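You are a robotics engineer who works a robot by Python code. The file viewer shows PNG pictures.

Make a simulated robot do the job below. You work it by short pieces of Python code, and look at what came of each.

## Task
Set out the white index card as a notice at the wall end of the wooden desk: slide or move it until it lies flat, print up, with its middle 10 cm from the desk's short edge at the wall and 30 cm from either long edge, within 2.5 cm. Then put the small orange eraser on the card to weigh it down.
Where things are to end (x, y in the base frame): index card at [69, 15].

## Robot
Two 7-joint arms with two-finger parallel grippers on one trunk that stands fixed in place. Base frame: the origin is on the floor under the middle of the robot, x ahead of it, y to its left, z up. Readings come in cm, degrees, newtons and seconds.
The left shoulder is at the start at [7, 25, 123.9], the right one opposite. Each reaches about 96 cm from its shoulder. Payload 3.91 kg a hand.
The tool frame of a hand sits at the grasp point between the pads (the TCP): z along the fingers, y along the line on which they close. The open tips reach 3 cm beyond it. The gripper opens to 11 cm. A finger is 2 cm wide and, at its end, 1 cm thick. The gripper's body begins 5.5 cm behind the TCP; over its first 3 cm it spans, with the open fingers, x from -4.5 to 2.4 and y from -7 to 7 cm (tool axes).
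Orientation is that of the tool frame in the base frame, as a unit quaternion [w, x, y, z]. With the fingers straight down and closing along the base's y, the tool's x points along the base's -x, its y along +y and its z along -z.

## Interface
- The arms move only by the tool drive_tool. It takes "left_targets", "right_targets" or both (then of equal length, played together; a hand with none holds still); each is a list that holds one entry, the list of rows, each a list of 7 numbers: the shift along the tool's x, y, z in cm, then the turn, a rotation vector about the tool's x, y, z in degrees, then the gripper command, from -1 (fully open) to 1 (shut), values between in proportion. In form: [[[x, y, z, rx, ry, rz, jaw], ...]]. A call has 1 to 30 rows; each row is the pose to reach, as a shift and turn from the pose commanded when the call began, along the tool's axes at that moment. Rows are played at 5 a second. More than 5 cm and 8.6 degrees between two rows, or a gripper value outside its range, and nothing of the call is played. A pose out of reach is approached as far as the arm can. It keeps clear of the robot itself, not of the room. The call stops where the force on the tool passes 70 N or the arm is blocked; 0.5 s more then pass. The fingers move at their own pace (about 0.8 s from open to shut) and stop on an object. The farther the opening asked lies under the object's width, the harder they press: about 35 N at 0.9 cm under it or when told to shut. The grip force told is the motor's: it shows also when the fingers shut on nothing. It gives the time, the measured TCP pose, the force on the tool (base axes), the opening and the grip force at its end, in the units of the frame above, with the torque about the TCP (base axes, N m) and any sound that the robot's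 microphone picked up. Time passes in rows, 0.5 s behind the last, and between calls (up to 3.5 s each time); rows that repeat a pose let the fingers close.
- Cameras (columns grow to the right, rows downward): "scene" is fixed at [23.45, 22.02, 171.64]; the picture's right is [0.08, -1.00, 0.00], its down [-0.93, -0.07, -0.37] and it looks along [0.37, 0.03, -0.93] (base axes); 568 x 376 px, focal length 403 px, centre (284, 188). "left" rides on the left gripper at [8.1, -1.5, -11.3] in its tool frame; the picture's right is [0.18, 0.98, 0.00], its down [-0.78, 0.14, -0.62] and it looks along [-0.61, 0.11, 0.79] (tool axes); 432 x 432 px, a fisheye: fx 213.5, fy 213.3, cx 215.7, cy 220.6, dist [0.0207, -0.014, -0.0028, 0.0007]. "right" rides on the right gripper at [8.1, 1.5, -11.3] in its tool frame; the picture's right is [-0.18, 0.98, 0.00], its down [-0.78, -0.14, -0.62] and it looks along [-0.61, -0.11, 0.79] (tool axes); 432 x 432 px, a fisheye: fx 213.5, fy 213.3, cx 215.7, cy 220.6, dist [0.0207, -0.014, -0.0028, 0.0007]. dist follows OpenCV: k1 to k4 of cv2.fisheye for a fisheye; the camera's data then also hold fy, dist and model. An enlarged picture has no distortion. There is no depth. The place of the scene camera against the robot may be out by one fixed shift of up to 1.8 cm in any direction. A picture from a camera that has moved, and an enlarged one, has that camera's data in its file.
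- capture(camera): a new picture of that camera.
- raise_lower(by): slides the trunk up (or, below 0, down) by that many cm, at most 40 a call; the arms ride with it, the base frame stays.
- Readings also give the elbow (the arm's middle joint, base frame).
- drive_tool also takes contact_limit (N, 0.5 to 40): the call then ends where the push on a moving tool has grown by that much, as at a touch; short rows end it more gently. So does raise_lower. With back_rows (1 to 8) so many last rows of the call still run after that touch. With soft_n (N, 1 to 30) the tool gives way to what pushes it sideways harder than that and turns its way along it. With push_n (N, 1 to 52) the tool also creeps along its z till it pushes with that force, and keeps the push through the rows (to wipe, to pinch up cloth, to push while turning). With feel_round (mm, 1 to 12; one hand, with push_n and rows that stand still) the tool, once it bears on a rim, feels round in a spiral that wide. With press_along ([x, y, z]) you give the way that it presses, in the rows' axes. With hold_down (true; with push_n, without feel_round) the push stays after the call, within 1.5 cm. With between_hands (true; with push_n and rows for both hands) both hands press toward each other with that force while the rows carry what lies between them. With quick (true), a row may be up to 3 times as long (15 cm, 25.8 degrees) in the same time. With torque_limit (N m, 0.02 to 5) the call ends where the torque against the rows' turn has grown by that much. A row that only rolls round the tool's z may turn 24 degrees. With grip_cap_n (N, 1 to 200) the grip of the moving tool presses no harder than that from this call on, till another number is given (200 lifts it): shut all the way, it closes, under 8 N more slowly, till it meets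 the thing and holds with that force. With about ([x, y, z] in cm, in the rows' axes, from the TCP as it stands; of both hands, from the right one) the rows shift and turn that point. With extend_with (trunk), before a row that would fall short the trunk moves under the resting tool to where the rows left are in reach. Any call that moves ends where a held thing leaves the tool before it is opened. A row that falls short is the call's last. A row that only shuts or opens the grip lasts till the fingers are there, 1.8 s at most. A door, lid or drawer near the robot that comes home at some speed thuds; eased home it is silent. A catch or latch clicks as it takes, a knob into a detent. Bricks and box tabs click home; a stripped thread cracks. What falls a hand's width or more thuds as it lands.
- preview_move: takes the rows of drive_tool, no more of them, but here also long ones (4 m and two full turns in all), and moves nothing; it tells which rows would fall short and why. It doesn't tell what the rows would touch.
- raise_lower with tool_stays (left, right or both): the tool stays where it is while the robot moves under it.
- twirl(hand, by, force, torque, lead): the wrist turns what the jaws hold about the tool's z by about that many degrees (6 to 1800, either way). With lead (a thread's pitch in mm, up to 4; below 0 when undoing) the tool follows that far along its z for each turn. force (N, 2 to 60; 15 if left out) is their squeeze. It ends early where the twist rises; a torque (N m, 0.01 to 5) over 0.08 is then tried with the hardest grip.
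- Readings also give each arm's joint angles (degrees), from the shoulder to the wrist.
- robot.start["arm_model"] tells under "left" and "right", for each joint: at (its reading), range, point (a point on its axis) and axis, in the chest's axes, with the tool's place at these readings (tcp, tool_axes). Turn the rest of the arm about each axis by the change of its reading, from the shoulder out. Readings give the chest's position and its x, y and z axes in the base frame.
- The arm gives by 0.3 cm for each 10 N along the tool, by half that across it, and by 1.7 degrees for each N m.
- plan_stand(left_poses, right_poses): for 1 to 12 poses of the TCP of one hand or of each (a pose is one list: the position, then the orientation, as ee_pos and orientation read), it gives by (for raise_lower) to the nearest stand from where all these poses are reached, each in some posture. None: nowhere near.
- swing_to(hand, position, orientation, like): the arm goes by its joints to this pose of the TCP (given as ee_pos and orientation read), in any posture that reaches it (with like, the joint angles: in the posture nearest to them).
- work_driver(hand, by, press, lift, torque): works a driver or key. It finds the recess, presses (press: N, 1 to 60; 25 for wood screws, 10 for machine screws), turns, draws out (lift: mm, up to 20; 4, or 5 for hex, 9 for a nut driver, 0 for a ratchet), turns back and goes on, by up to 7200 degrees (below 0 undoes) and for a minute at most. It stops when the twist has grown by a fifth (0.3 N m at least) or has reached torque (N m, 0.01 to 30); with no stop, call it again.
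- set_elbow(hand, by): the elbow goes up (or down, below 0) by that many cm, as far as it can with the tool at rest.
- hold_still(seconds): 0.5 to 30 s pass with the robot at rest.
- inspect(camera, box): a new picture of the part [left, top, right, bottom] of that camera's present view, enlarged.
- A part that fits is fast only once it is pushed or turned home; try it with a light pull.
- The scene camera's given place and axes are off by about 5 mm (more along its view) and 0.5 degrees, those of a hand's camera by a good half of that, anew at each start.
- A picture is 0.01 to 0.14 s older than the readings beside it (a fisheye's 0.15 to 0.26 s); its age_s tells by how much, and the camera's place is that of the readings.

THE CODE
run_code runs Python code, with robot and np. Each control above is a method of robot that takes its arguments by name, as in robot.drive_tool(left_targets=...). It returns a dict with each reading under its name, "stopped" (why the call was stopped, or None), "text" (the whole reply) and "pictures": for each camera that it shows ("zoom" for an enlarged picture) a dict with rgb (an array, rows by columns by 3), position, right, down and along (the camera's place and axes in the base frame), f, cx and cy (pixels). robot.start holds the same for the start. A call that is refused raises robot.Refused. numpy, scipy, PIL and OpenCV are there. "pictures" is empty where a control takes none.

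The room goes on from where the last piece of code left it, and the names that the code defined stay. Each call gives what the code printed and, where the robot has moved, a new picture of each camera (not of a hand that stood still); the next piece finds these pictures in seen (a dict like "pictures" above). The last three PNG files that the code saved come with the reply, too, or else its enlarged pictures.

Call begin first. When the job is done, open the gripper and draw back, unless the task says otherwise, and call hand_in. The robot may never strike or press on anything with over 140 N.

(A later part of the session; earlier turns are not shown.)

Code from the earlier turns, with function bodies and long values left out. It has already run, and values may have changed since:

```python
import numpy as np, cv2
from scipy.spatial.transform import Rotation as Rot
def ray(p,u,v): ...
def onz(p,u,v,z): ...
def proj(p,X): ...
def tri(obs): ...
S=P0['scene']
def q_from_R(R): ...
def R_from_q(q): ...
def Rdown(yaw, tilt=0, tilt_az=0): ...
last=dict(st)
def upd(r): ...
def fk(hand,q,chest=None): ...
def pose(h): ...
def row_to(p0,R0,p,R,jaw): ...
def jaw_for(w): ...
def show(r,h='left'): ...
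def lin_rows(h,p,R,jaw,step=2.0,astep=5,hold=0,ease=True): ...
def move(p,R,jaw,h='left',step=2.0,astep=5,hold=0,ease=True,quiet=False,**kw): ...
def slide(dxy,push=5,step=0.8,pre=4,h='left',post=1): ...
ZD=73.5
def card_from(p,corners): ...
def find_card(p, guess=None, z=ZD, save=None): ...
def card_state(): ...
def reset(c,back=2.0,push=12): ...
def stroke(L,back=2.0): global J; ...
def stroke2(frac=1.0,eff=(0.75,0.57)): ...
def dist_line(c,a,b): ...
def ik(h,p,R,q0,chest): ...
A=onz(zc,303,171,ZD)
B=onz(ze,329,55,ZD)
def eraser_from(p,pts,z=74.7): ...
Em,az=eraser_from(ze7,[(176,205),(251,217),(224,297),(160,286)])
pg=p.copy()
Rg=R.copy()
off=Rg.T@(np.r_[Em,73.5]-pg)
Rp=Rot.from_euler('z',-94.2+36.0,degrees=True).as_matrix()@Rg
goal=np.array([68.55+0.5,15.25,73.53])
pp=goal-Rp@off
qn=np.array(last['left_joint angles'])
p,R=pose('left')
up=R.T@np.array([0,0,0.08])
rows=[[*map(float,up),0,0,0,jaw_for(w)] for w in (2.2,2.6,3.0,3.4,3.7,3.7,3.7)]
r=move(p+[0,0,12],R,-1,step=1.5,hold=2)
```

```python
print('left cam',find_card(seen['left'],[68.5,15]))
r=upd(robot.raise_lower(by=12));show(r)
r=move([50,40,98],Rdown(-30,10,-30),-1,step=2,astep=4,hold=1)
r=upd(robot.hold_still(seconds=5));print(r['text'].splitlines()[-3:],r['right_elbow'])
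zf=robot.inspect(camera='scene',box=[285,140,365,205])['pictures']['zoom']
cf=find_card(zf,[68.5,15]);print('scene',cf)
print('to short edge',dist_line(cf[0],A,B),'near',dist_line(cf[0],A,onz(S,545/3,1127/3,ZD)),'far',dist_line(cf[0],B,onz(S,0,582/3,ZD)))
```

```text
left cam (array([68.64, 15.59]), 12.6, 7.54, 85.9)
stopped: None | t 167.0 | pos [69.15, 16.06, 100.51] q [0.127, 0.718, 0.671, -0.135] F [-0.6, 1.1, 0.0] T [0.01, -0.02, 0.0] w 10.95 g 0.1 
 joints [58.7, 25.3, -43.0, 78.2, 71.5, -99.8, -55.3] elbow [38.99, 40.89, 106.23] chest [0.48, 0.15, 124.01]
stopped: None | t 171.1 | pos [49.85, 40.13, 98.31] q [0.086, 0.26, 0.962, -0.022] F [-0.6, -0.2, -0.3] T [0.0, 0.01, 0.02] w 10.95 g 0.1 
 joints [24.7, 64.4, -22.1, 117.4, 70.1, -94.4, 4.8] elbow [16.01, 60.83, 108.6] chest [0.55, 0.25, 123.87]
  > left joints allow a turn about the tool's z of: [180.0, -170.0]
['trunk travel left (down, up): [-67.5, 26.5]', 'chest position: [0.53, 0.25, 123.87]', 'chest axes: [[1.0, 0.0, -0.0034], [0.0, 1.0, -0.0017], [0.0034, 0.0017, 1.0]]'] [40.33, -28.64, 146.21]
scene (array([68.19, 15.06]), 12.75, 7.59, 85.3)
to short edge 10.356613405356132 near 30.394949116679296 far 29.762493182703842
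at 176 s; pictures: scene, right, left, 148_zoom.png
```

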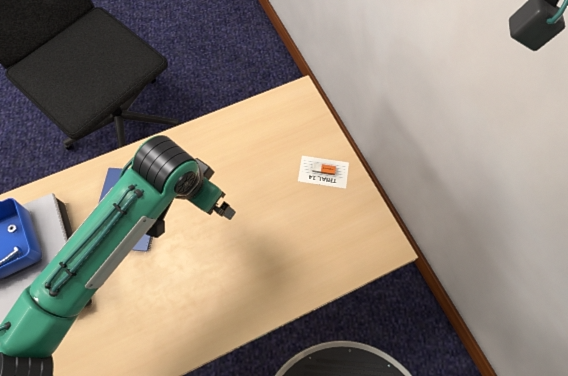

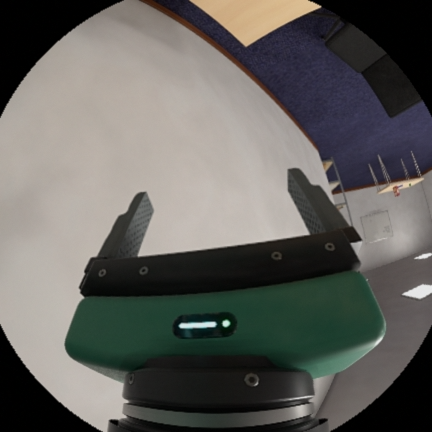

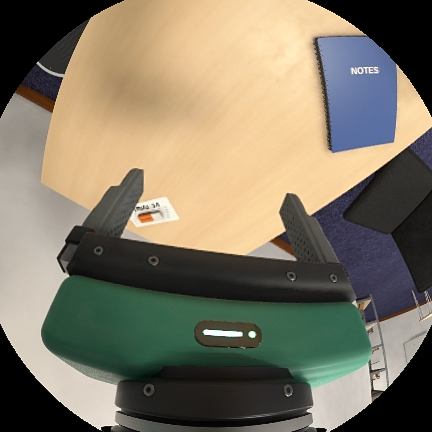

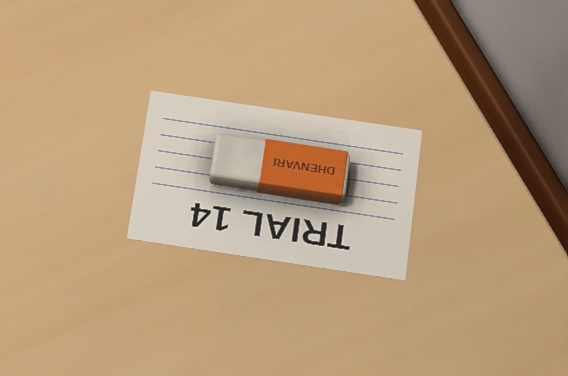

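Request:
hand_in()

```text
Handed in.
```

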